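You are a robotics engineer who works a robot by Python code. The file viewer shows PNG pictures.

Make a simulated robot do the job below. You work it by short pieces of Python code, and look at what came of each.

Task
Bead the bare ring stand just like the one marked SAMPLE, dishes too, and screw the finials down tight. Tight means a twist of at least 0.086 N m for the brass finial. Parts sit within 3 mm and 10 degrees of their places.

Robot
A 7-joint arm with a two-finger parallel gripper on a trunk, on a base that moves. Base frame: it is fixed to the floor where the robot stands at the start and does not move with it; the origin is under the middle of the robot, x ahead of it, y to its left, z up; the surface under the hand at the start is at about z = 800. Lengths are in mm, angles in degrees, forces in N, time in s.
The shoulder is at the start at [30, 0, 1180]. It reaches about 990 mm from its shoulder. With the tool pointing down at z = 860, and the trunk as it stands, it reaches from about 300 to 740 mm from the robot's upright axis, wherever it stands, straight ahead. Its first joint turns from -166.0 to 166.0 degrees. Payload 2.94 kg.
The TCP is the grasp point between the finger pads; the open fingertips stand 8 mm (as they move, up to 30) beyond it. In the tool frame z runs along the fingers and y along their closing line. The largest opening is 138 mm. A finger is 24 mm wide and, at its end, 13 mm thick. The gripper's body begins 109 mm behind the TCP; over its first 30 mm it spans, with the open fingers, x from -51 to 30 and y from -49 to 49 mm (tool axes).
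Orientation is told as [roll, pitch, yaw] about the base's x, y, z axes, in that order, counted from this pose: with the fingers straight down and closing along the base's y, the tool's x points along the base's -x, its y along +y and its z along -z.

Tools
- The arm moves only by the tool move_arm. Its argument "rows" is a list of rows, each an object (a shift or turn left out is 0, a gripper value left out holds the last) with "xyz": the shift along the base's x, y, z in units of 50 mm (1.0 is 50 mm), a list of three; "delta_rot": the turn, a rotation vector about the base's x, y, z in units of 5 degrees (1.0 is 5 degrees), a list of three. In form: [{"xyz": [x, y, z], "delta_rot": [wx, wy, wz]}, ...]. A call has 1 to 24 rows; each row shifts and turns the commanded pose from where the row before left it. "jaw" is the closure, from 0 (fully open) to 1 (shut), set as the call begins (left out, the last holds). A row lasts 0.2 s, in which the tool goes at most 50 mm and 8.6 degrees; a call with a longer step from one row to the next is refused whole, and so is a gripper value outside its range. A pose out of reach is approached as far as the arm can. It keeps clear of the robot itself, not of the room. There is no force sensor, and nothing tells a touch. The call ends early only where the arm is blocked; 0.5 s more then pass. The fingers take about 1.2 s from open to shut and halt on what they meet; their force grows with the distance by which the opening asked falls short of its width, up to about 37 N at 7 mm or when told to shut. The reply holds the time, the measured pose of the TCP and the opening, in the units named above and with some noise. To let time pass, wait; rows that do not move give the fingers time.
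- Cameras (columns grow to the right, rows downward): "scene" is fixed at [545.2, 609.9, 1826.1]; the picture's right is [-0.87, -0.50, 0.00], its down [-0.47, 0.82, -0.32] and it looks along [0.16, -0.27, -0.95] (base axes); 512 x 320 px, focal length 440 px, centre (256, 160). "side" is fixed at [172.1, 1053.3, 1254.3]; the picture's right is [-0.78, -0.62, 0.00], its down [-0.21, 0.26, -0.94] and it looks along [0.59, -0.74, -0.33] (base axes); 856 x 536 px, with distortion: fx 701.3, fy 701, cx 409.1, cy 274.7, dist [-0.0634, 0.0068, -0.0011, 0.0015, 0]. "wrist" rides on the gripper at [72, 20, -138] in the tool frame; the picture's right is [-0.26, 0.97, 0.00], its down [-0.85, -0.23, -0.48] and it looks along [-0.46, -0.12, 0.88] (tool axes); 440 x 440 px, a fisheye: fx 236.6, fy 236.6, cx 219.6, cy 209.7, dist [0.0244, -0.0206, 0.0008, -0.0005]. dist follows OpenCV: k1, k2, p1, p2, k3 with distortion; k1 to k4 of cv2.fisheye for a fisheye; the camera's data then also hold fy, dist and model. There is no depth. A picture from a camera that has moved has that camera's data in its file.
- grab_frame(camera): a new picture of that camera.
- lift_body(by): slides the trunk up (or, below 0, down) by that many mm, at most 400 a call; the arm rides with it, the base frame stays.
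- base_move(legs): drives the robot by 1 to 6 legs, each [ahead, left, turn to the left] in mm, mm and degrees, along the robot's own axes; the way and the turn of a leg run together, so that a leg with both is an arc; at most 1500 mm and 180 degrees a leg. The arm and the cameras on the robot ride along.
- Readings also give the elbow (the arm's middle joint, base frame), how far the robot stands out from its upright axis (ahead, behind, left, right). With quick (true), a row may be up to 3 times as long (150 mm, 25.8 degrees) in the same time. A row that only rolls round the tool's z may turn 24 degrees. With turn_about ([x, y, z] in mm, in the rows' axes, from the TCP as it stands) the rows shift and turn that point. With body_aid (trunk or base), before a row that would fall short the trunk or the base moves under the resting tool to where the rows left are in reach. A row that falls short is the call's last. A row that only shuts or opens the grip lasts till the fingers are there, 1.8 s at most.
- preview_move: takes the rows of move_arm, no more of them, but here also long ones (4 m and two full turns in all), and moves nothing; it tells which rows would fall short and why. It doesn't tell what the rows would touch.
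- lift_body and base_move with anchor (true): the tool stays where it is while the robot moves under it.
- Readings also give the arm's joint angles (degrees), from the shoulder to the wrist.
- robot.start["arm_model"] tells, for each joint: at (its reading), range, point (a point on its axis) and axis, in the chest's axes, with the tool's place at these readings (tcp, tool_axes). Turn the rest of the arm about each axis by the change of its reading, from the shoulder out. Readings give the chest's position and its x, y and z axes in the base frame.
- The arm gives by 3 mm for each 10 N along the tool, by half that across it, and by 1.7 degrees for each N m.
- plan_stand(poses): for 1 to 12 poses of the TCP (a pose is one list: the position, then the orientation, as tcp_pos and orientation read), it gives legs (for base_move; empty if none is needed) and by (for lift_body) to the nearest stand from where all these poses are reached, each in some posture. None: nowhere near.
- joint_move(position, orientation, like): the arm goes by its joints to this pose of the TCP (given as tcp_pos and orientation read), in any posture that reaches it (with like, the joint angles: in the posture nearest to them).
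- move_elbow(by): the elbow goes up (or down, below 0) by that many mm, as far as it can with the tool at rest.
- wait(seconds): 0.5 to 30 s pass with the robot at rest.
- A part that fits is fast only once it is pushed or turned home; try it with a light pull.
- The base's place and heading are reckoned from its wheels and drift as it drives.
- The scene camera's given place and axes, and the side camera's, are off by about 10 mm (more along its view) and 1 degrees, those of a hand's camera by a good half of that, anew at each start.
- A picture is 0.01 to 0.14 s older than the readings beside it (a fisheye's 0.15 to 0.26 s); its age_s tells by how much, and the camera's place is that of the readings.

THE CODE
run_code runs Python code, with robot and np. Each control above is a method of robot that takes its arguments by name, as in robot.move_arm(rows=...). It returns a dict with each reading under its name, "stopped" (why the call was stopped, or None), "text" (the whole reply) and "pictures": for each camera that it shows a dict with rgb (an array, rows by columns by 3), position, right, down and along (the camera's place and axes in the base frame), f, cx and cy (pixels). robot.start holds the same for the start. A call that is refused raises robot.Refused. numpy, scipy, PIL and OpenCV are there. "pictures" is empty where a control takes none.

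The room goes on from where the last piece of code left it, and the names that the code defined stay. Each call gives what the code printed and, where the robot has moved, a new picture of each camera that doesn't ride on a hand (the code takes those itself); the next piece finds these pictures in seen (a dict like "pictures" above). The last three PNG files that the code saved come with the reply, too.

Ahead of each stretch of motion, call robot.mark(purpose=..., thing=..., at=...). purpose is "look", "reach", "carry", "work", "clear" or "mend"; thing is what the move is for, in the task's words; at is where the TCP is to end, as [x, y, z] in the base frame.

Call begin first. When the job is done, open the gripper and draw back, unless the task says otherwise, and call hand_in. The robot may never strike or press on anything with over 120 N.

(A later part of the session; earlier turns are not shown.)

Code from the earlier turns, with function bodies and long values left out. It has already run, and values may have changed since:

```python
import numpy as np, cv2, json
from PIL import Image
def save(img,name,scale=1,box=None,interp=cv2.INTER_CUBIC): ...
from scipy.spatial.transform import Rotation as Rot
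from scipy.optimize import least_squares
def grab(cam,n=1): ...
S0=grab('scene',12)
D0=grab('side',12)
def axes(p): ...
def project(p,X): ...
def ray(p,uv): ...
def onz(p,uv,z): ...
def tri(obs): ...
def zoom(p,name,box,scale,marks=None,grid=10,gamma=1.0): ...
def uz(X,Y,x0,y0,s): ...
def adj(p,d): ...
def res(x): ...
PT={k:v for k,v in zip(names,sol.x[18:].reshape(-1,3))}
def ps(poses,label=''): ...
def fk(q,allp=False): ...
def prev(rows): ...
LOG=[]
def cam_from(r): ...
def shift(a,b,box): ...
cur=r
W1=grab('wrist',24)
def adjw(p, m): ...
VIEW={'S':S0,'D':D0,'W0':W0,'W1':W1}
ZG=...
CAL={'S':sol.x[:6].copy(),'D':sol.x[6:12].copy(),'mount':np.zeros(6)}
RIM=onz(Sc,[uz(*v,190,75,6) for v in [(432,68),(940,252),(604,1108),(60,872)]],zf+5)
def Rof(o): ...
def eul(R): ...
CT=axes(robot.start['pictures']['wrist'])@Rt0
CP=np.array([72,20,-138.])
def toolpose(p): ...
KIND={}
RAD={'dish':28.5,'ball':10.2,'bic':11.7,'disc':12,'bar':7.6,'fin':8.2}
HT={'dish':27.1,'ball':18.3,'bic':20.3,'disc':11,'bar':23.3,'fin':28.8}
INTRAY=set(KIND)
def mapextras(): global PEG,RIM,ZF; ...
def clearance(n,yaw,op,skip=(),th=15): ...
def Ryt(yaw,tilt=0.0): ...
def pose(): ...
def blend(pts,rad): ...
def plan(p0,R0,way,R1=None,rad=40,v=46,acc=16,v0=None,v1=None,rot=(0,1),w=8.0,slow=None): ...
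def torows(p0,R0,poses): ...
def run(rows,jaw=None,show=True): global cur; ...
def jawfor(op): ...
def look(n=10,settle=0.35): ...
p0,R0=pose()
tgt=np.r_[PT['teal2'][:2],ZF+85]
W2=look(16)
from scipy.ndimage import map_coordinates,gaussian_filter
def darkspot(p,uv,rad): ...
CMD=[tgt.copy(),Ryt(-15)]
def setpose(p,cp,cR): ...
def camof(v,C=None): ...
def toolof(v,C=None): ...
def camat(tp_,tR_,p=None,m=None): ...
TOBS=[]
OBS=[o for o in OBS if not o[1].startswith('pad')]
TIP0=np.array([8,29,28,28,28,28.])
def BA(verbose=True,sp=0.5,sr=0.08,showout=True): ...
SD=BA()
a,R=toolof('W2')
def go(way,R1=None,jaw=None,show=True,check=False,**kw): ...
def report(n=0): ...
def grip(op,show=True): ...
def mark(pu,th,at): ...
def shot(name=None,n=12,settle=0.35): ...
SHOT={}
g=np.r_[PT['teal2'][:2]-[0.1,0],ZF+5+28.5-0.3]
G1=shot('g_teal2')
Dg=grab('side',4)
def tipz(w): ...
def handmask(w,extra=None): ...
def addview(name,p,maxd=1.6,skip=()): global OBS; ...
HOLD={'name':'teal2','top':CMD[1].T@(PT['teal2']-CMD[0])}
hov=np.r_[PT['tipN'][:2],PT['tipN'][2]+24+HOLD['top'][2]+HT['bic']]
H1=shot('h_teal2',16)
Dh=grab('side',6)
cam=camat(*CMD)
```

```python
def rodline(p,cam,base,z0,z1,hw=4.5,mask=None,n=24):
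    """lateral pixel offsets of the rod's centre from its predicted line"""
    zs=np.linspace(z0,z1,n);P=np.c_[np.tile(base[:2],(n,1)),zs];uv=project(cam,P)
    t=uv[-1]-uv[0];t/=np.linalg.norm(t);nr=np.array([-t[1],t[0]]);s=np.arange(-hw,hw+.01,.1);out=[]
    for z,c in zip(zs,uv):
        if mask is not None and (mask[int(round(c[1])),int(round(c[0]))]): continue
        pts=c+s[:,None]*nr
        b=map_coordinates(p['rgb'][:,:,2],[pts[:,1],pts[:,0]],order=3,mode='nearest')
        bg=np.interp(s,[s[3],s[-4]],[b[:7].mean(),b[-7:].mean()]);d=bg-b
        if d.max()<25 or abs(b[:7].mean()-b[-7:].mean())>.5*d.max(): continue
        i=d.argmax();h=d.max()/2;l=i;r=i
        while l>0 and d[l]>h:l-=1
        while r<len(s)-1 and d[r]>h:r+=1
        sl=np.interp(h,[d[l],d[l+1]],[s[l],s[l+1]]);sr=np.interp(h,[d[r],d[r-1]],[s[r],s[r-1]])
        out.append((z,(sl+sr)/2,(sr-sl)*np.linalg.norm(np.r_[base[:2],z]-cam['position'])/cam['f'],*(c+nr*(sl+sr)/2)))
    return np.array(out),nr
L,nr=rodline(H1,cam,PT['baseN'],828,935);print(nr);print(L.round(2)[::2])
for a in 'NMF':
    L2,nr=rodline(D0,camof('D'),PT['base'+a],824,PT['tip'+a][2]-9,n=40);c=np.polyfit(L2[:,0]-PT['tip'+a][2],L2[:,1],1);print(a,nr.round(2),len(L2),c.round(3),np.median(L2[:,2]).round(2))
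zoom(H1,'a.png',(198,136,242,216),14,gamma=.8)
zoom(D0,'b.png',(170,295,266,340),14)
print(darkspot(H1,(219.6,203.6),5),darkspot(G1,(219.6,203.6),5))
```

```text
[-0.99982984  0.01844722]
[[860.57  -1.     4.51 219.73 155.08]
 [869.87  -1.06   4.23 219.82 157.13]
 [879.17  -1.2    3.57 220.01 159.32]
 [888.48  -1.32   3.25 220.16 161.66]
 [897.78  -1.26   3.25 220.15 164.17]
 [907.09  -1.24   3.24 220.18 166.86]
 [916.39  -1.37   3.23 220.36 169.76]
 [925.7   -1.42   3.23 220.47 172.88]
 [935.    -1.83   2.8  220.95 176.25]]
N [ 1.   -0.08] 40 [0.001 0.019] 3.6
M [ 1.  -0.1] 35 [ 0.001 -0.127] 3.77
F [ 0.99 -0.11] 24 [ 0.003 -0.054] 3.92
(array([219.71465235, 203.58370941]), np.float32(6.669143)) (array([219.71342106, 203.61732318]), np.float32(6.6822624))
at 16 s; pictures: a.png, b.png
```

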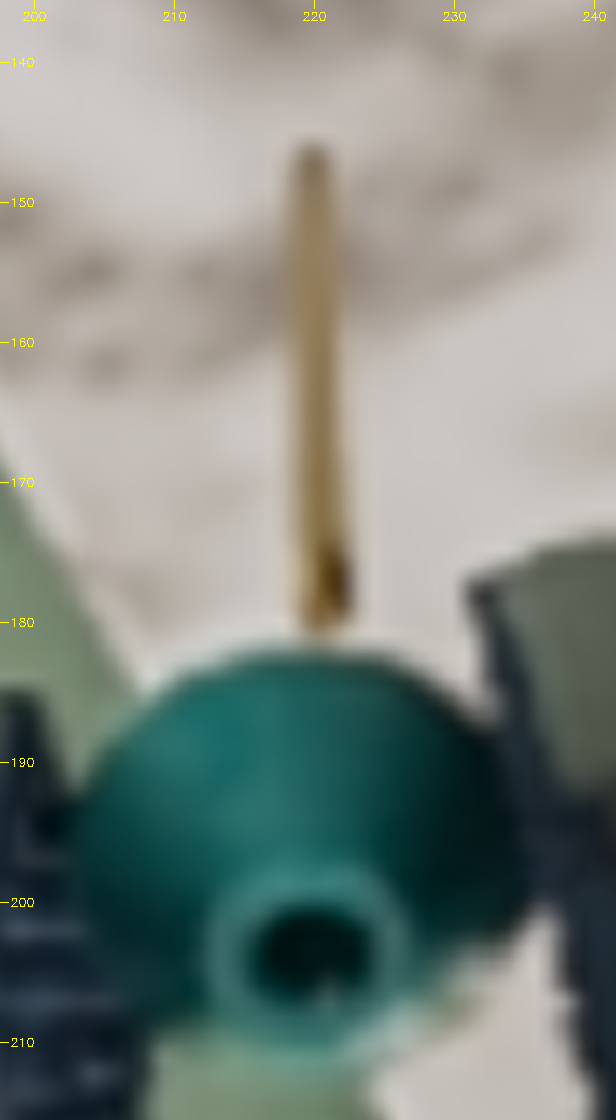

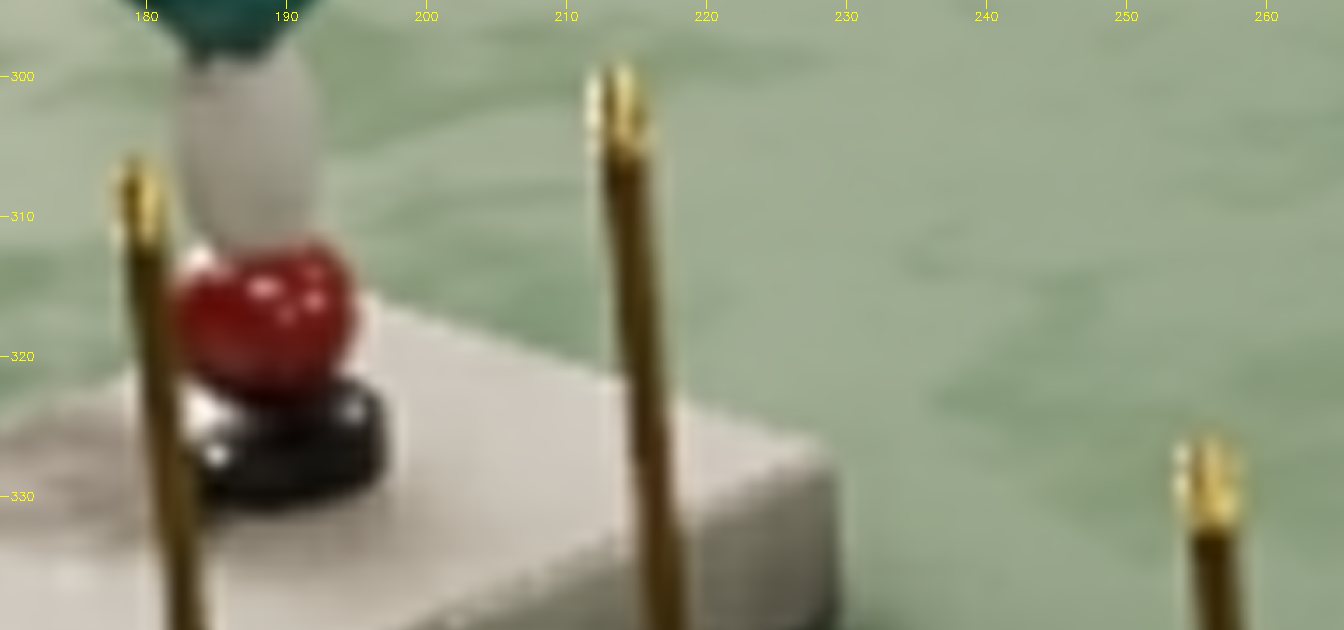

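```python
def profile(kind):
    h=HT[kind]
    if kind=='bic': return np.array([(4.8,0),(12,h/2-.8),(12,h/2+.8),(4.8,h)])
    if kind=='ball':
        z=np.linspace(0,h,13);return np.c_[np.sqrt(RAD['ball']**2-(z-h/2)**2),z]
    if kind=='disc':
        a=np.linspace(-np.pi/2,np.pi/2,9);return np.c_[RAD['disc']-4+4*np.cos(a),h/2+h/2*np.sin(a)]
    if kind=='bar':
        z=np.linspace(0,h,9);return np.c_[RAD['bar']-2*((z-h/2)/(h/2))**2,z]
def solid(prof,top,ax=(0,0,-1.)):
    ax=np.array(ax,float);ax/=np.linalg.norm(ax);e1=np.cross(ax,[0,1,0.]);e1/=np.linalg.norm(e1);e2=np.cross(ax,e1)
    a=np.linspace(0,2*np.pi,48,endpoint=False)
    return (top+prof[:,None,1:2]*ax+prof[:,None,0:1]*(np.cos(a)[None,:,None]*e1+np.sin(a)[None,:,None]*e2)).reshape(-1,3)
def outline(cam,prof,top,n=72,ax=(0,0,-1.)):
    uv=project(cam,solid(prof,top,ax));h=cv2.convexHull(uv.astype(np.float32))[:,0].astype(float);h=np.r_[h,h[:1]]
    s=np.r_[0,np.cumsum(np.linalg.norm(np.diff(h,axis=0),axis=1))];g=np.linspace(0,s[-1],n,endpoint=False)
    P=np.c_[np.interp(g,s,h[:,0]),np.interp(g,s,h[:,1])];t=np.roll(P,-1,0)-np.roll(P,1,0);N=np.c_[t[:,1],-t[:,0]];N/=np.linalg.norm(N,axis=1,keepdims=True)
    if ((P-P.mean(0))*N).sum()<0:N=-N
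    return P,N
def edges(img,P,N,rng=2.0):
    s=np.arange(-rng-.6,rng+.61,.1);pts=P[:,None]+s[None,:,None]*N[:,None]
    v=np.stack([map_coordinates(img[:,:,c],[pts[...,1],pts[...,0]],order=3,mode='nearest') for c in range(3)],-1)
    g=np.linalg.norm(v[:,12:]-v[:,:-12],axis=-1);ss=s[6:-6];i=g.argmax(1)
    return ss[i],g.max(1),(i>0)&(i<len(ss)-1)
def silfit(p,cam,kind,top,mask=None,rng=2.0,grow=True,prof=None,dbg=None):
    P,N=outline(cam,profile(kind) if prof is None else prof,top);d=np.zeros(2);gr=0
    x0,y0=np.maximum(P.min(0).astype(int)-12,0);x1,y1=P.max(0).astype(int)+13;sub=p['rgb'][y0:y1,x0:x1];o=np.array([x0,y0])
    for it in range(3):
        Q=P+d+gr*N;e,g,ok=edges(sub,Q-o,N,rng if it==0 else 1.2);ok&=g>10
        if mask is not None: ok&=mask[np.clip(np.round(Q[:,1]).astype(int),0,mask.shape[0]-1),np.clip(np.round(Q[:,0]).astype(int),0,mask.shape[1]-1)]==0
        if ok.sum()<8: return None,None,None
        A=np.c_[N[ok],np.ones(ok.sum())];w=np.minimum(g[ok]/40,1);x=np.zeros(3)
        for k in range(8):
            r=e[ok]-A@x;ww=w/(1+(r/.35)**2);H=A.T@(A*ww[:,None])+np.diag([1e-3,1e-3,1 if grow else 1e4]);x=np.linalg.solve(H,A.T@(ww*e[ok])-np.array([0,0,gr*(1 if grow else 1e4)]))
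        d=d+x[:2];gr+=x[2]
    if dbg is not None: dbg.append((Q+N*e[:,None])[ok])
    return d,gr,np.sqrt(np.diag(np.linalg.inv(H)))[:2]*.5
def sidemask(tp_,tR_,w):
    cam=camof('D');m=np.zeros((536,856),np.uint8);t=tipz(w);s=np.sign((cam['position']-tp_)@tR_[:,1])
    P=np.array([[x,y,z] for x in(-12.5,12.5) for y in (s*w/2,s*(w/2+15)) for z in (t-40,t+.5)],float)
    cv2.fillConvexPoly(m,cv2.convexHull(np.round(project(cam,tp_+P@tR_.T)).astype(np.int32)),1)
    return cv2.dilate(m,np.ones((3,3),np.uint8))
dbg=[]
topw=CMD[0]+CMD[1]@HOLD['top']
d,gr,sd=silfit(Dh,camof('D'),'bic',topw,sidemask(*CMD,24),dbg=dbg);print(d,gr,sd)
zoom(Dh,'a.png',(235,278,275,312),22,marks=dbg[0])
addview('h_teal2',H1,maxd=2.2)
OBS+= [('h_teal2','tipN',np.array([220.55,180.8]),0.35),('h_teal2','baseN',np.array([219.7,147.1]),0.35),('h_teal2','c3',uz(193,238,150,100,7),0.7),('h_teal2','c4',uz(583,30,150,100,7),0.7),('h_teal2','c2',uz(1031,1008,150,100,7),0.7)]
hu=darkspot(H1,(219.6,203.6),5)[0];c0=camat(np.zeros(3),np.eye(3));print('hole in tool',onz(c0,hu,HOLD['top'][2]))
TOBS.append(('h_teal2','D',HOLD['top'].copy(),5,project(camof('D'),topw)[0]+d,0.25));TOBS.append(('h_teal2','h_teal2',HOLD['top'].copy(),5,hu,0.25))
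TIP0[5]=0;CAL['tip'][5]=0
SD=BA()
for k in ('tipN','tipM','tipF','baseN'): print(k,PT[k].round(2),SD[k].round(1))
a,R=toolof('h_teal2');print('tipN in tool',(R.T@(PT['tipN']-a)).round(2))
```

```text
[-0.72658501 -1.04068236] -0.2015286095471052 [0.22337633 0.12593982]
h_teal2 holes 9 mean err [ 1.66 -0.29] sd [0.13 0.29]
hole in tool [[ 0.19290353  0.15653134 12.9       ]]
rms 0.68
mount [-1.9  -1.11  4.5   0.22  0.45 -0.2 ] +- [0.28 0.42 0.56 0.11 0.08 0.09]
tip [ 7.9  29.09 28.   28.   28.    0.1 ] +- [0.45 0.63 2.   2.   2.   0.63]
S [-8.85 -1.63 -9.71  0.12 -0.35 -0.92] +- [3.12 2.62 1.92 0.15 0.19 0.1 ]
D [-6.32 11.78  5.35 -0.33  0.18 -0.44] +- [1.53 1.31 1.4  0.06 0.09 0.1 ]
W0 [-6.32  0.85  0.05  0.02 -0.01 -0.49] +- [1.38 1.43 0.74 0.09 0.09 0.13]
W1 [-0.15  0.26 -1.04  0.06 -0.05  0.06] +- [0.43 0.44 0.59 0.07 0.07 0.06]
W2 [ 0.15  0.23  0.46  0.08 -0.   -0.01] +- [0.35 0.36 0.38 0.08 0.08 0.06]
g_teal2 [ 0.26 -0.25 -0.33 -0.01 -0.01 -0.  ] +- [0.36 0.37 0.39 0.07 0.08 0.06]
h_teal2 [-0.21 -0.26  0.75 -0.2   0.1  -0.06] +- [0.42 0.43 0.51 0.1  0.09 0.07]
  out D s1 [-0.3 -1.2]
  out W1 pegA [-0.5  0.9]
  tout W1 D [-12. -69.   0.] [-1.1 -0.8]
  tout W1 D [ 12. -69.   0.] [-1.3  0.3]
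  tout W2 W2 [ 12.  -16.2   0. ] [ 0.3 -1. ]
  tout W2 W2 [-12.  -16.2   0. ] [1.  1.4]
  tout h_teal2 D [-0.09659258  0.0258819  12.9       ] [0.9 0.1]
tipN [748.92 602.02 945.85] [0.6 0.5 0.8]
tipM [828.52 598.62 957.33] [0.8 0.7 0.9]
tipF [908.21 595.4  927.41] [0.9 0.7 0.9]
baseN [748.82 602.05 819.5 ] [0.6 0.5 0.9]
tipN in tool [-0.5   0.63 58.31]
at 16 s; pictures: a.png
```

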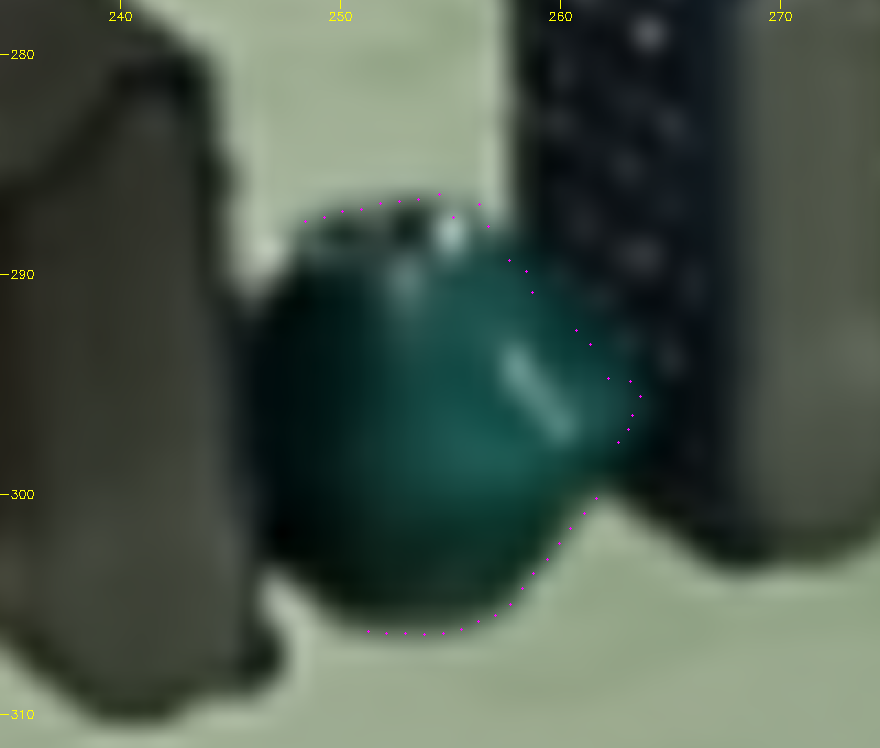

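```python
H1b=shot('h2',10,0);Db=grab('side',4)
print(shift(H1['rgb'],H1b['rgb'],(170,100,260,170)),shift(Dh['rgb'],Db['rgb'],(215,255,295,312)))
for i in range(2):
    cur=robot.wait(seconds=0.5);report()
    H1c=shot('h3',10,0);Dc_=grab('side',4)
    print(shift(H1['rgb'],H1c['rgb'],(170,100,260,170)),shift(Dh['rgb'],Dc_['rgb'],(215,255,295,312)))
```

```text
shot h2 cam read err [2.4 2.3 0.3] [-0.17 -0.04  0.05]
[0. 0.] [-0.  0.]
t 16.4 rows 0 cmd [ 748.6  602.  1003.4] err [ 1.3 -0.4 -0.2] [-0.  -0.1  0.1] w 24.0 q [-21  42 -14  80  10  59  20] chest [151.8, 486.7, 1179.6]
shot h3 cam read err [2.1 1.9 0.3] [-0.14 -0.05  0.06]
[-1.88 -0.16] [0.51 0.05]
t 16.9 rows 0 cmd [ 748.6  602.  1003.4] err [ 1.2 -0.5 -0.2] [-0.  -0.1  0.1] w 24.0 q [-21  42 -14  80  10  59  20] chest [151.9, 486.7, 1179.6]
shot h3 cam read err [2.1 1.9 0.3] [-0.14 -0.04  0.06]
[-1.66 -0.18] [0.55 0.03]
at 17 s; pictures: scene, side
```

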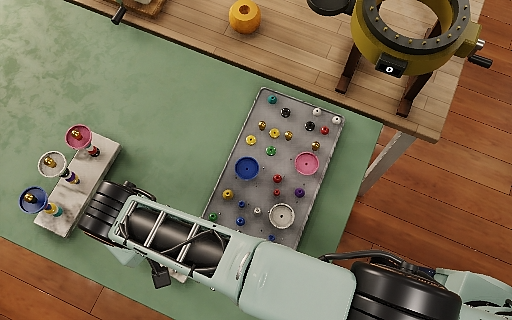

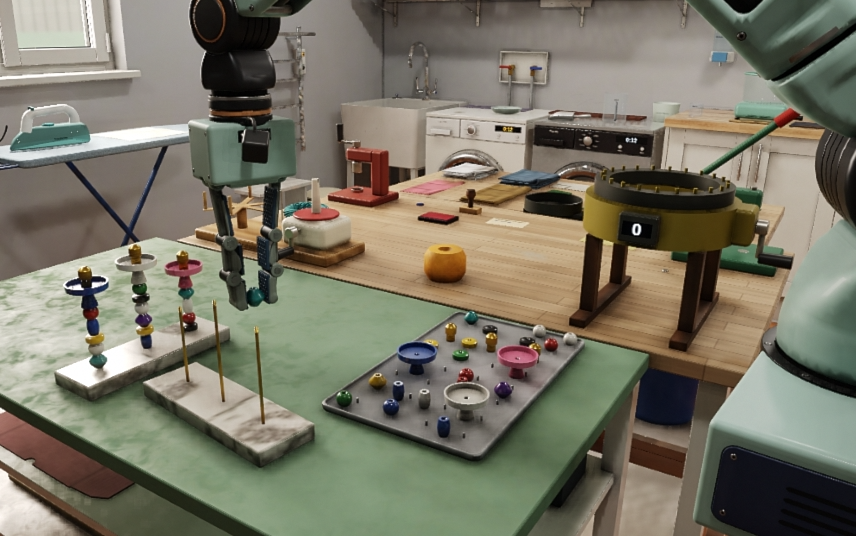

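```python
def shot(name=None,n=12,settle=0.5):
    global cur
    if settle: cur=robot.wait(seconds=settle)
    p=setpose(look(n,0),CMD[0].copy(),CMD[1].copy());p['w']=cur['width']
    if name: SHOT[name]=p
    return p
H1=shot('h_teal2',20,0);Dh=grab('side',6)
LOOSE={'W2':(1.5,.15)}
import inspect
def BA(verbose=True,sp=0.4,sr=0.06,showout=True):
    vs=list(VIEW);ks=sorted({o[1] for o in OBS});blocks=['mount','tip']+vs
    x0=np.r_[np.concatenate([CAL.get(b,np.zeros(6)) for b in blocks]),np.concatenate([PT[k] for k in ks])]
    nb=len(blocks)*6;ki={k:i for i,k in enumerate(ks)}
    by={v:[o for o in OBS if o[0]==v] for v in vs}
    arr={v:(np.array([ki[o[1]] for o in by[v]],int),np.array([o[2] for o in by[v]]),np.array([o[3] for o in by[v]])) for v in vs if by[v]}
    sig=np.concatenate([{'mount':[4,4,4,.5,.5,.5],'tip':[.5,1,2,2,2,2],'S':[12,12,12,.8,.8,.8],'D':[12,12,12,.8,.8,.8],'W0':[8,8,.8,.1,.1,.7]}.get(b,[LOOSE.get(b,(sp,sr))[0]]*3+[LOOSE.get(b,(sp,sr))[1]]*3) for b in blocks])
    mu=np.zeros(nb);mu[6:12]=TIP0
    def f(x):
        C={b:x[6*i:6*i+6] for i,b in enumerate(blocks)};X=x[nb:].reshape(-1,3);r=[(x[:nb]-mu)/sig]
        cams={v:camof(v,C) for v in vs}
        for v,(ii,uv,s) in arr.items(): r.append(((project(cams[v],X[ii])-uv)/s[:,None]).ravel())
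        tl={v:toolof(v,C) for v in {o[0] for o in TOBS}}
        for v,cam,c,iz,uv,s in TOBS:
            a,R=tl[v];r.append((project(cams[cam],a+R@(c+[0,0,C['tip'][iz]]))[0]-uv)/s)
        for a in 'FMN': r.append((X[ki['tip'+a]]-X[ki['base'+a]])[:2]/0.2)
        for g in ZG:
            z=np.array([X[ki[k],2] for k in g if k in ki]); r.append((z-z.mean())/0.2)
        return np.concatenate(r)
    s=least_squares(f,x0,loss='soft_l1',f_scale=2.0,max_nfev=10)
    for i,b in enumerate(blocks): CAL[b]=s.x[6*i:6*i+6]
    for k in ks: PT[k]=s.x[nb+3*ki[k]:nb+3*ki[k]+3]
    cov=np.linalg.inv(s.jac.T@s.jac);sd=np.sqrt(np.diag(cov))
    if verbose:
        print('rms',np.sqrt(np.mean(s.fun**2)).round(2))
        for i,b in enumerate(blocks): print(b,CAL[b].round(2),'+-',sd[6*i:6*i+6].round(2))
    if showout:
        for o in OBS:
            e=project(camof(o[0]),PT[o[1]])[0]-o[2]
            if np.abs(e).max()>2.5*o[3]: print('  out',o[0],o[1],e.round(1))
        for v,cam,c,iz,uv,s_ in TOBS:
            a,R=toolof(v);e=project(camof(cam),a+R@(c+[0,0,CAL['tip'][iz]]))[0]-uv
            if np.abs(e).max()>2*s_: print('  tout',v,cam,c,e.round(1))
    return {k:sd[nb+3*ki[k]:nb+3*ki[k]+3] for k in ks}
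old={o[1]:o[2] for o in OBS if o[0]=='h_teal2'}
CAL['h_teal2']=np.zeros(6);addview('h_teal2',H1,maxd=2.2)
Hold=VIEW['h_teal2']
L,nr=rodline(H1,camof('h_teal2'),PT['baseN'],850,935);print(L.round(2)[::3])
d,gr,sd=silfit(Dh,camof('D'),'bic',topw,sidemask(*CMD,24));print(d,gr,sd)
zoom(H1,'a.png',(170,98,245,216),10,gamma=.8,marks=project(camof('h_teal2'),np.array([PT[k] for k in ('tipN','baseN','c3','c4')])))
```

```text
h_teal2 holes 9 mean err [-0.72  0.03] sd [0.13 0.12]
[[8.5000e+02 4.3000e-01 5.0000e+00 2.1866e+02 1.5300e+02]
 [8.6109e+02 2.5000e-01 4.0200e+00 2.1888e+02 1.5529e+02]
 [8.7957e+02 6.6000e-01 3.7200e+00 2.1855e+02 1.5953e+02]
 [8.9065e+02 8.1000e-01 3.8600e+00 2.1844e+02 1.6235e+02]
 [9.0174e+02 8.7000e-01 3.7700e+00 2.1843e+02 1.6542e+02]
 [9.1283e+02 9.0000e-01 3.6500e+00 2.1845e+02 1.6875e+02]
 [9.2391e+02 9.5000e-01 3.5000e+00 2.1846e+02 1.7240e+02]
 [9.3500e+02 8.9000e-01 3.2900e+00 2.1858e+02 1.7639e+02]]
[ 0.17373752 -0.81730291] -0.1921364171900583 [0.21406909 0.12740249]
at 17 s; pictures: a.png
```

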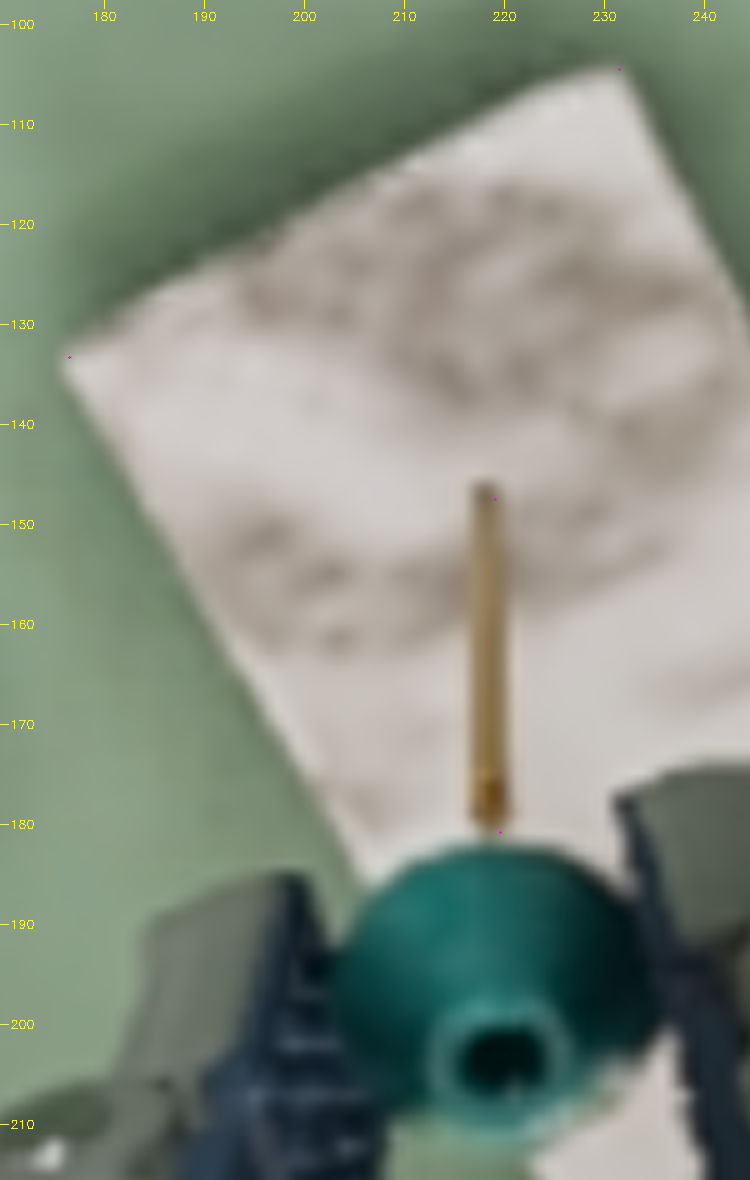

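```python
OBS+= [('h_teal2','tipN',np.array([218.6,180.5]),0.35),('h_teal2','baseN',np.array([218.1,146.95]),0.3)]+[('h_teal2',k,old[k]+[-1.66,-.18],0.7) for k in('c2','c3','c4')]
TOBS=[t for t in TOBS if t[0]!='h_teal2']
hu=darkspot(H1,(219.6,203.6),5)[0]
TOBS.append(('h_teal2','D',HOLD['top'].copy(),5,project(camof('D'),topw)[0]+d,0.25));TOBS.append(('h_teal2','h_teal2',HOLD['top'].copy(),5,hu,0.25))
SD=BA()
for k in ('tipN','tipM','tipF','baseN'): print(k,PT[k].round(2),SD[k].round(1))
c0=camat(np.zeros(3),np.eye(3))
a,R=toolof('h_teal2');print('tipN in tool',(R.T@(PT['tipN']-a)).round(2),'hole in tool',onz(c0,hu,12.9+CAL['tip'][5]).round(2))
```

```text
rms 0.63
mount [-2.2  -0.85  4.7   0.27  0.58 -0.22] +- [0.25 0.4  0.56 0.1  0.07 0.09]
tip [ 7.96 28.97 28.   28.   28.   -0.4 ] +- [0.45 0.64 2.   2.   2.   0.64]
S [-9.11 -2.14 -9.8   0.13 -0.34 -0.86] +- [3.09 2.58 1.75 0.15 0.19 0.1 ]
D [-6.31 11.59  5.88 -0.38  0.25 -0.39] +- [1.4  1.2  1.24 0.06 0.08 0.1 ]
W0 [-5.46  0.34 -0.11 -0.    0.01 -0.46] +- [1.37 1.41 0.73 0.09 0.09 0.12]
W1 [-0.09  0.02 -0.54 -0.03 -0.    0.02] +- [0.35 0.35 0.43 0.05 0.05 0.05]
W2 [ 0.03  0.21  0.94  0.08  0.05 -0.02] +- [0.41 0.41 0.41 0.11 0.14 0.07]
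g_teal2 [ 0.11 -0.16  0.11 -0.01  0.   -0.  ] +- [0.36 0.37 0.35 0.06 0.06 0.05]
h_teal2 [ 0.    0.11  0.33  0.04 -0.01 -0.02] +- [0.33 0.34 0.38 0.06 0.06 0.05]
  out D s1 [-0.3 -1.5]
  out W1 pegA [-0.5  0.9]
  tout W2 W2 [-12.  -16.2   0. ] [0.8 1.4]
tipN [748.34 601.84 946.12] [0.5 0.4 0.8]
tipM [828.17 598.83 957.49] [0.8 0.6 0.8]
tipF [907.78 595.69 927.51] [0.9 0.7 0.9]
baseN [748.26 601.9  819.66] [0.5 0.4 0.8]
tipN in tool [ 0.17 -0.37 57.62] hole in tool [[ 0.21  0.19 12.5 ]]
at 17 s; pictures: none, as the robot has not moved
```

```python
dl=CMD[1]@np.array([-0.04,-0.5,0]);t=CMD[0]+dl+[0,0,-34]
mark('carry','teal bead',[t[0],t[1],PT['baseN'][2]+33.5])
go([CMD[0]+dl+[0,0,-10],t],rad=6,v=14,acc=8,slow=[(-13,0,5)])
I1=shot('i1',10);Di=grab('side',4);report()
print(darkspot(I1,(219.6,203.6),5))
zoom(I1,'a.png',(180,130,260,225),9,gamma=.8)
zoom(Di,'b.png',(225,295,290,360),12,gamma=.8)
print('stand shift in side',shift(D0['rgb'],Di['rgb'],(200,370,320,470)),shift(D0['rgb'],Di['rgb'],(205,295,222,345)))
```

```text
t 18.3 rows 5 cmd [748.5 601.5 969.4] err [-0.2  1.8 -0.4] [-0.  -0.1  0.1] w 24.0 q [-20  44 -13  82  11  55  19] chest [151.9, 486.8, 1179.6]
t 18.8 rows 0 cmd [748.5 601.5 969.4] err [-0.3  1.8 -0.3] [-0.  -0.1  0.1] w 24.0 q [-20  44 -13  82  11  55  19] chest [151.9, 486.7, 1179.6]
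(array([219.6423241, 203.5962684]), np.float32(6.389738))
stand shift in side [0.05 0.22] [-0.02 -0.32]
at 19 s; pictures: scene, side, a.png, b.png
```

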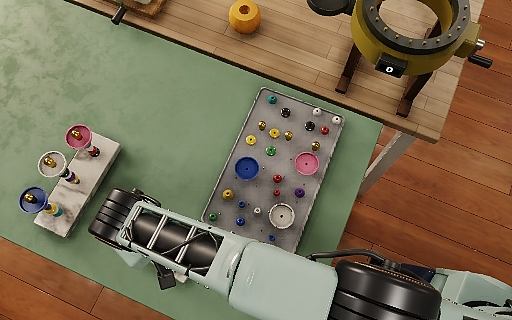

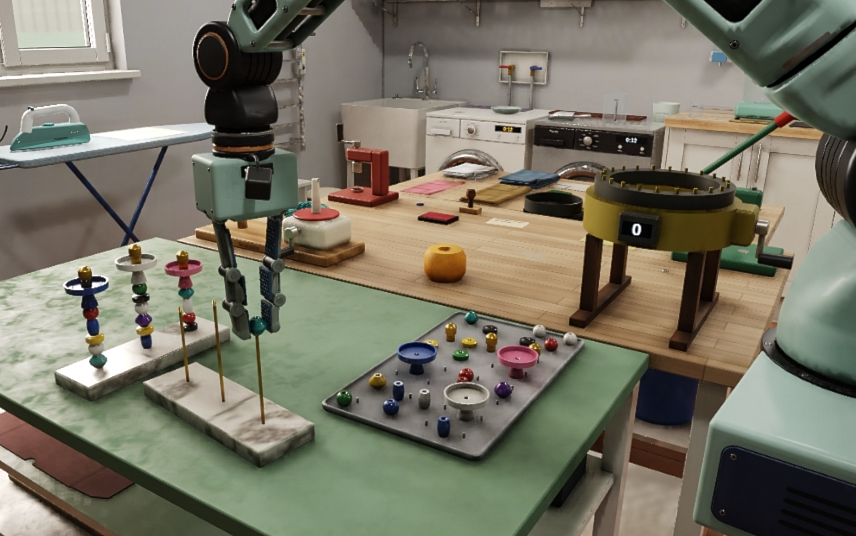

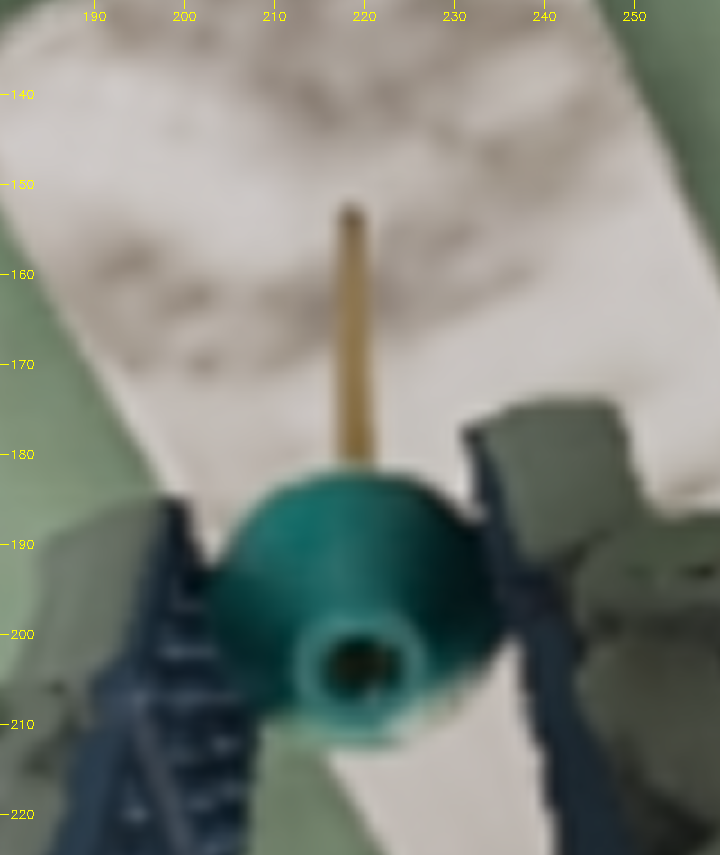

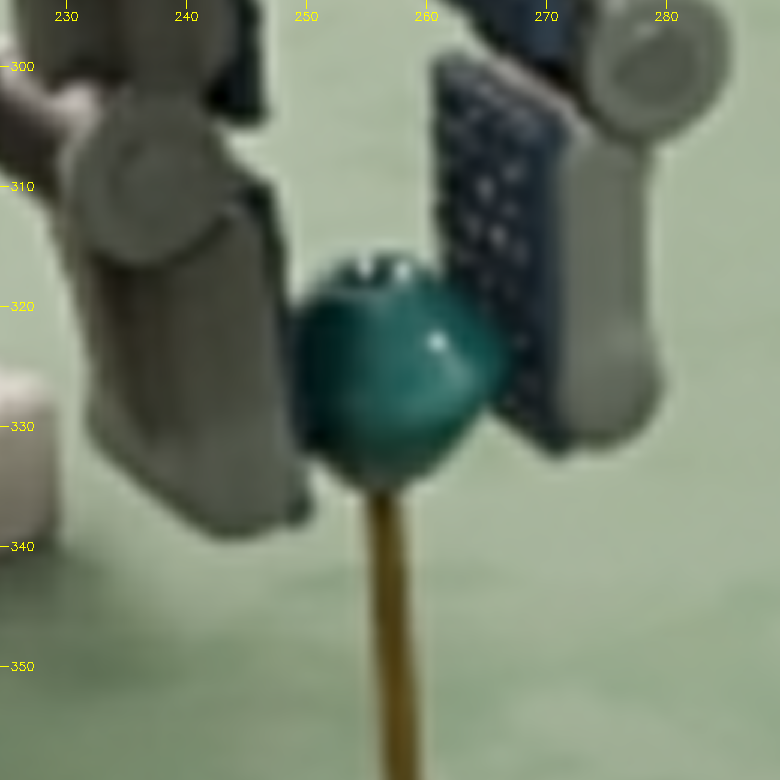

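```python
seat=np.r_[CMD[0][:2],PT['baseN'][2]+33.2+0.6]
go([seat],v=32,acc=8,v0=4,v1=2)
I2=shot('i2',10,0)
mark('clear','teal bead',seat)
grip(31)
I3=shot('i3',10,0);Di=grab('side',4)
a=zoom(I2,None,(180,150,260,260),7,gamma=.8);b=zoom(I3,None,(180,150,260,260),7,gamma=.8)
Image.fromarray(np.hstack([a,b])).save('a.png')
zoom(Di,'b.png',(170,240,330,440),5,gamma=.8)
Sc=camof('S');Dc=camof('D')
X,e=tri([(Sc,np.array([389,69.])),(Dc,np.array([636.3,229.]))]);print('counter',X.round(),e)
X2=onz(Sc,[(356,25),(362,45),(374,60),(400,74),(425,72),(440,62)],X[2]-20);print(X2.round())
zoom(W2,'c.png',(55,150,135,250),9,gamma=.8)
```

```text
t 20.6 rows 7 cmd [748.5 601.5 853.5] err [ 0.5  0.5 -0.7] [-0.  -0.1  0.1] w 24.0 q [-19  56 -11  82  13  44  18] chest [151.7, 486.8, 1179.6]
t 21.3 rows 1 cmd [748.5 601.5 853.5] err [ 1.1 -0.9 -0.8] [0.  0.  0.1] w 31.0 q [-19  56 -11  82  13  44  18] chest [151.9, 486.6, 1179.6]
counter [526.  49. 981.] [array([-0.1,  0. ]), array([ 0.1, -0. ])]
[[637. -33. 961.]
 [603.   8. 961.]
 [564.  31. 961.]
 [500.  35. 961.]
 [454.   4. 961.]
 [435. -35. 961.]]
at 21 s; pictures: scene, side, a.png, b.png, c.png
```

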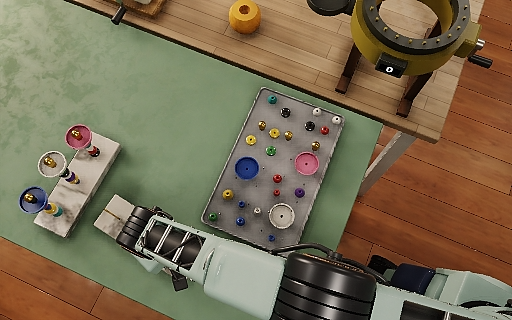

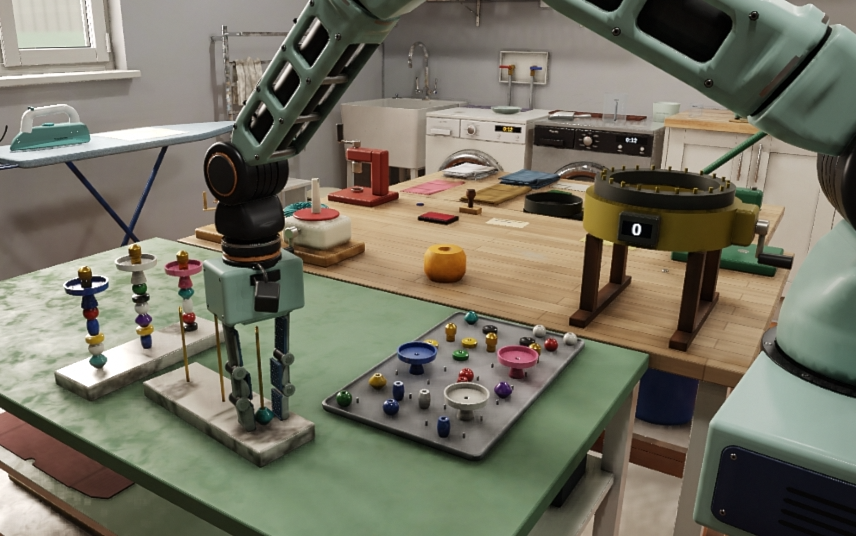

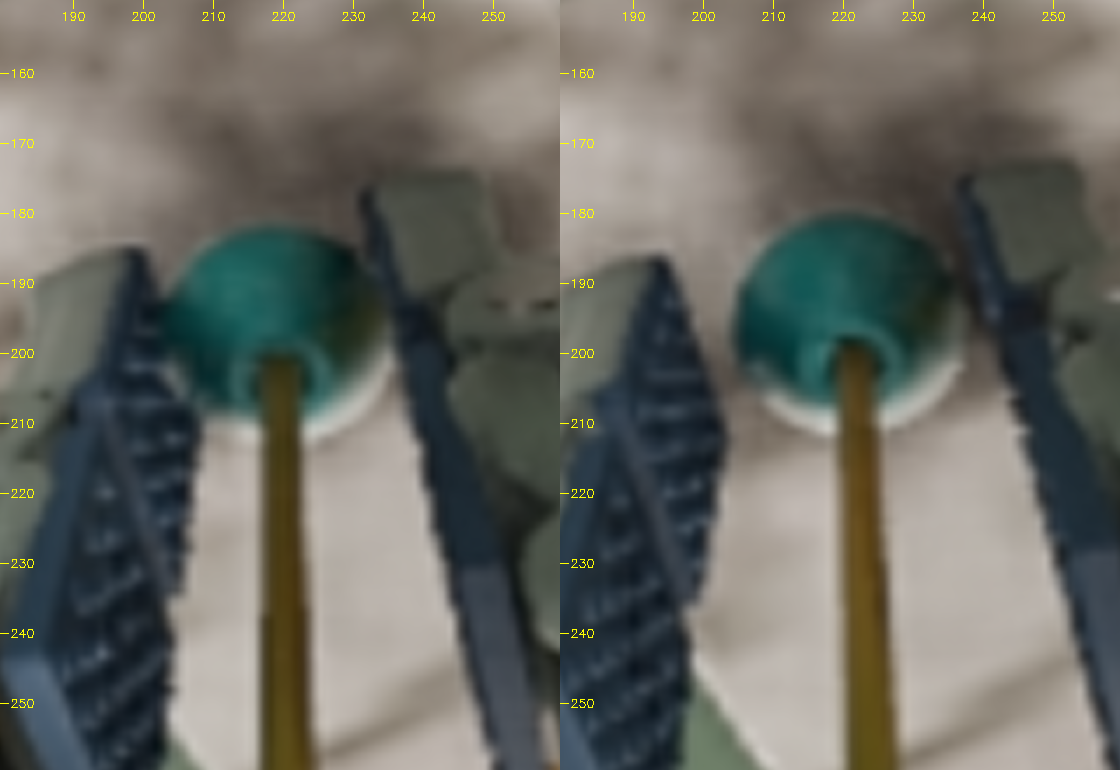

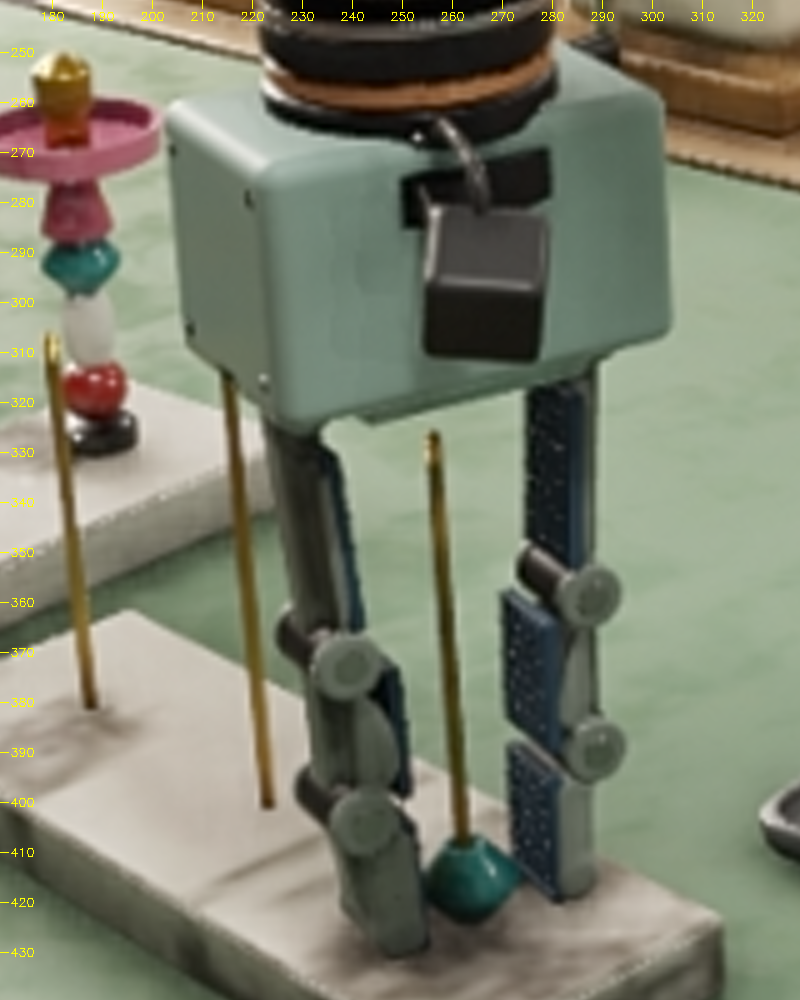

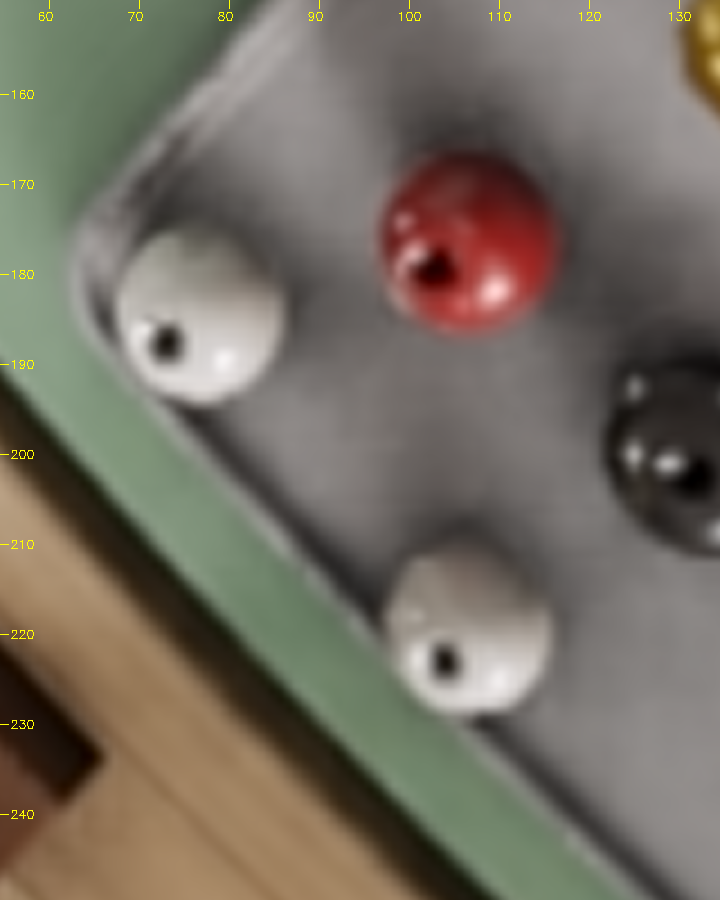

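```python
I4=shot('i4',12,0.5);report();Dj=grab('side',6)
print(shift(I3['rgb'],I4['rgb'],(170,100,270,168)),shift(I2['rgb'],I4['rgb'],(170,100,270,168)))
cam=camat(*CMD)
zoom(I4,'a.png',(130,90,300,340),5,gamma=.8,marks=project(cam,np.array([PT[k] for k in('c3','c4','baseM')]+[np.r_[PT['baseN'][:2],z] for z in range(840,930,10)])))
for a in 'NMF':
    L2,nr=rodline(Dj,camof('D'),PT['base'+a],850,PT['tip'+a][2]-9,n=40);L1,nr=rodline(D0,camof('D'),PT['base'+a],850,PT['tip'+a][2]-9,n=40)
    if len(L2): print(a,len(L2),np.median(L2[:,1]).round(2),np.median(L1[:,1]).round(2))
print(shift(D0['rgb'],Dj['rgb'],(138,372,200,410)),shift(D0['rgb'],Dj['rgb'],(240,440,320,472)))
```

```text
t 21.8 rows 0 cmd [748.5 601.5 853.5] err [ 1.2 -0.6 -0.5] [0.  0.  0.1] w 31.0 q [-19  56 -11  82  13  44  18] chest [151.8, 486.7, 1179.6]
[-0.5   0.42] [ 1.85 -0.17]
N 40 0.11 -0.22
M 27 0.04 -0.19
F 22 -0.08 -0.19
[0.11 0.03] [0.64 0.26]
at 22 s; pictures: scene, side, a.png
```

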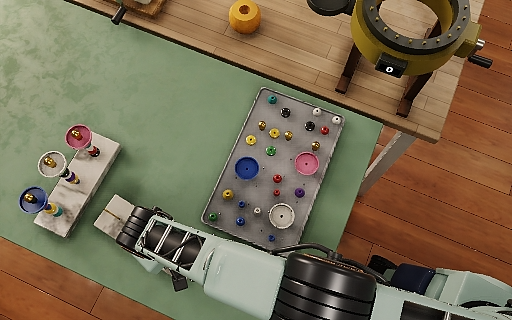

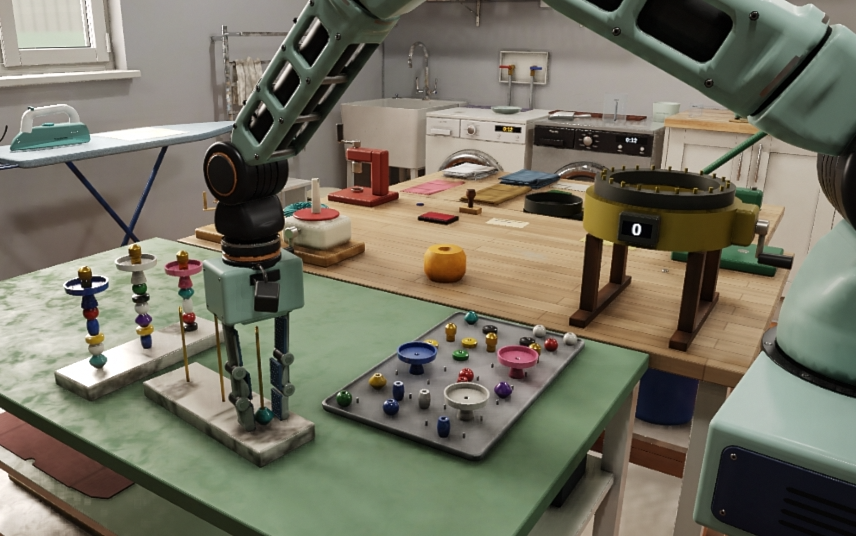

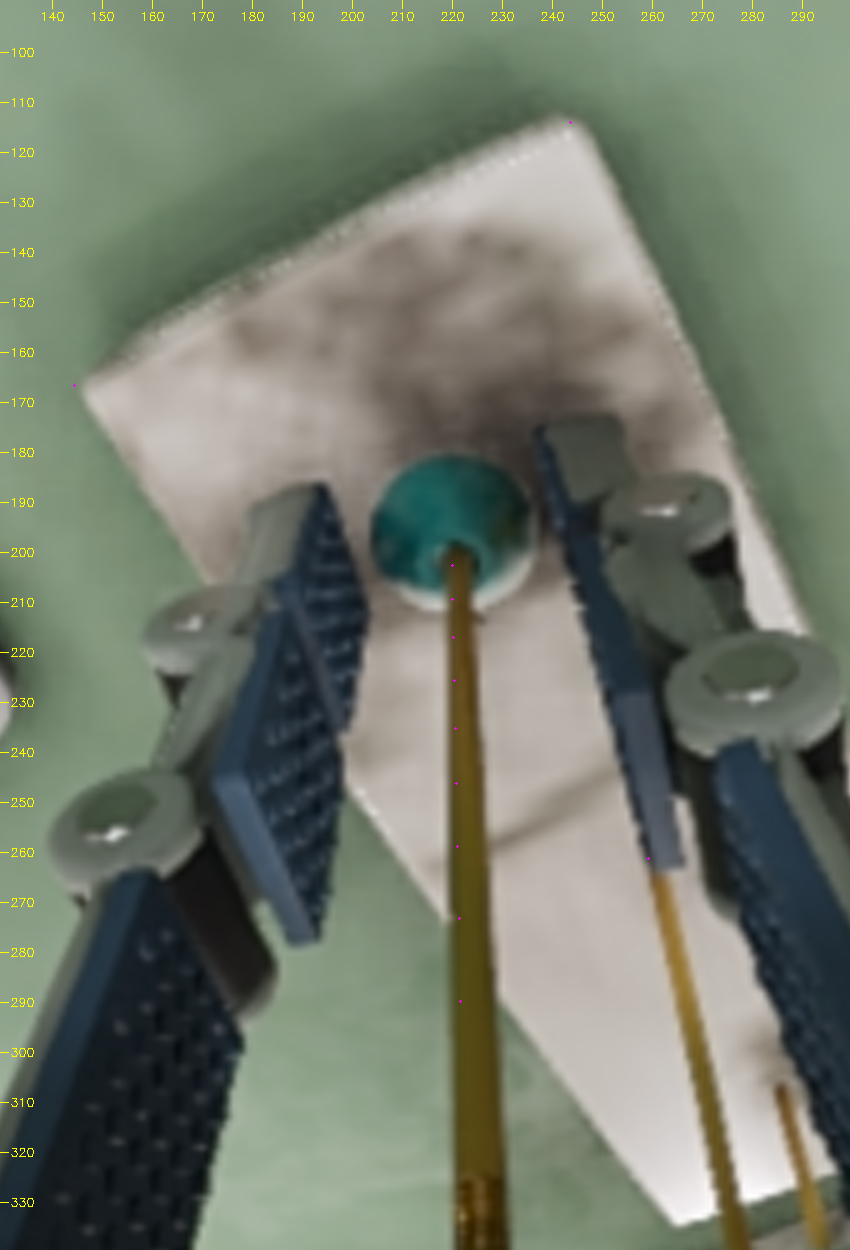

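```python
def prof_line(p,a,b,off,n=40):
    a=np.array(a,float);b=np.array(b,float);t=(b-a)/np.linalg.norm(b-a);nr=np.array([-t[1],t[0]])
    pts=a+(np.linspace(0,1,n)[:,None]*(b-a))[:,None]+off[None,:,None]*nr
    return np.stack([map_coordinates(p['rgb'][:,:,c],[pts[...,1],pts[...,0]],order=1).mean(0) for c in range(3)],-1)
# rectify the rim cross-section from several views on planes of different heights
def rect(p,cam,o,ex,ey,xs,ys,z):
    X,Y=np.meshgrid(xs,ys);P=np.c_[o[0]+X.ravel()*ex[0]+Y.ravel()*ey[0],o[1]+X.ravel()*ex[1]+Y.ravel()*ey[1],np.full(X.size,z)]
    uv=project(cam,P);return np.stack([map_coordinates(p['rgb'][:,:,c],[uv[:,1],uv[:,0]],order=1).reshape(X.shape) for c in range(3)],-1)
mapextras();print(RIM.round(1),ZF)
ex=(RIM[3]-RIM[2])[:2];ex/=np.linalg.norm(ex);ey=np.array([-ex[1],ex[0]]);o=RIM[2][:2]
ims=[]
for z in (ZF+2,ZF+5,ZF+8):
    ims.append(np.hstack([rect(p,camof(v),o,ex,ey,np.arange(150,200,.25),np.arange(-20,20,.16),z) for v,p in (('S',S0),('D',D0),('W1',VIEW['W1']),('h_teal2',VIEW['h_teal2']))]))
Image.fromarray(np.vstack(ims).astype(np.uint8)).save('a.png')
zoom(D0,'b.png',(315,385,375,425),14)
```

```text
[[792.1 134.3 808.2]
 [563.  106.8 808.2]
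 [523.1 485.9 808.2]
 [748.5 508.9 808.2]] 803.16192010423
at 22 s; pictures: a.png, b.png
```

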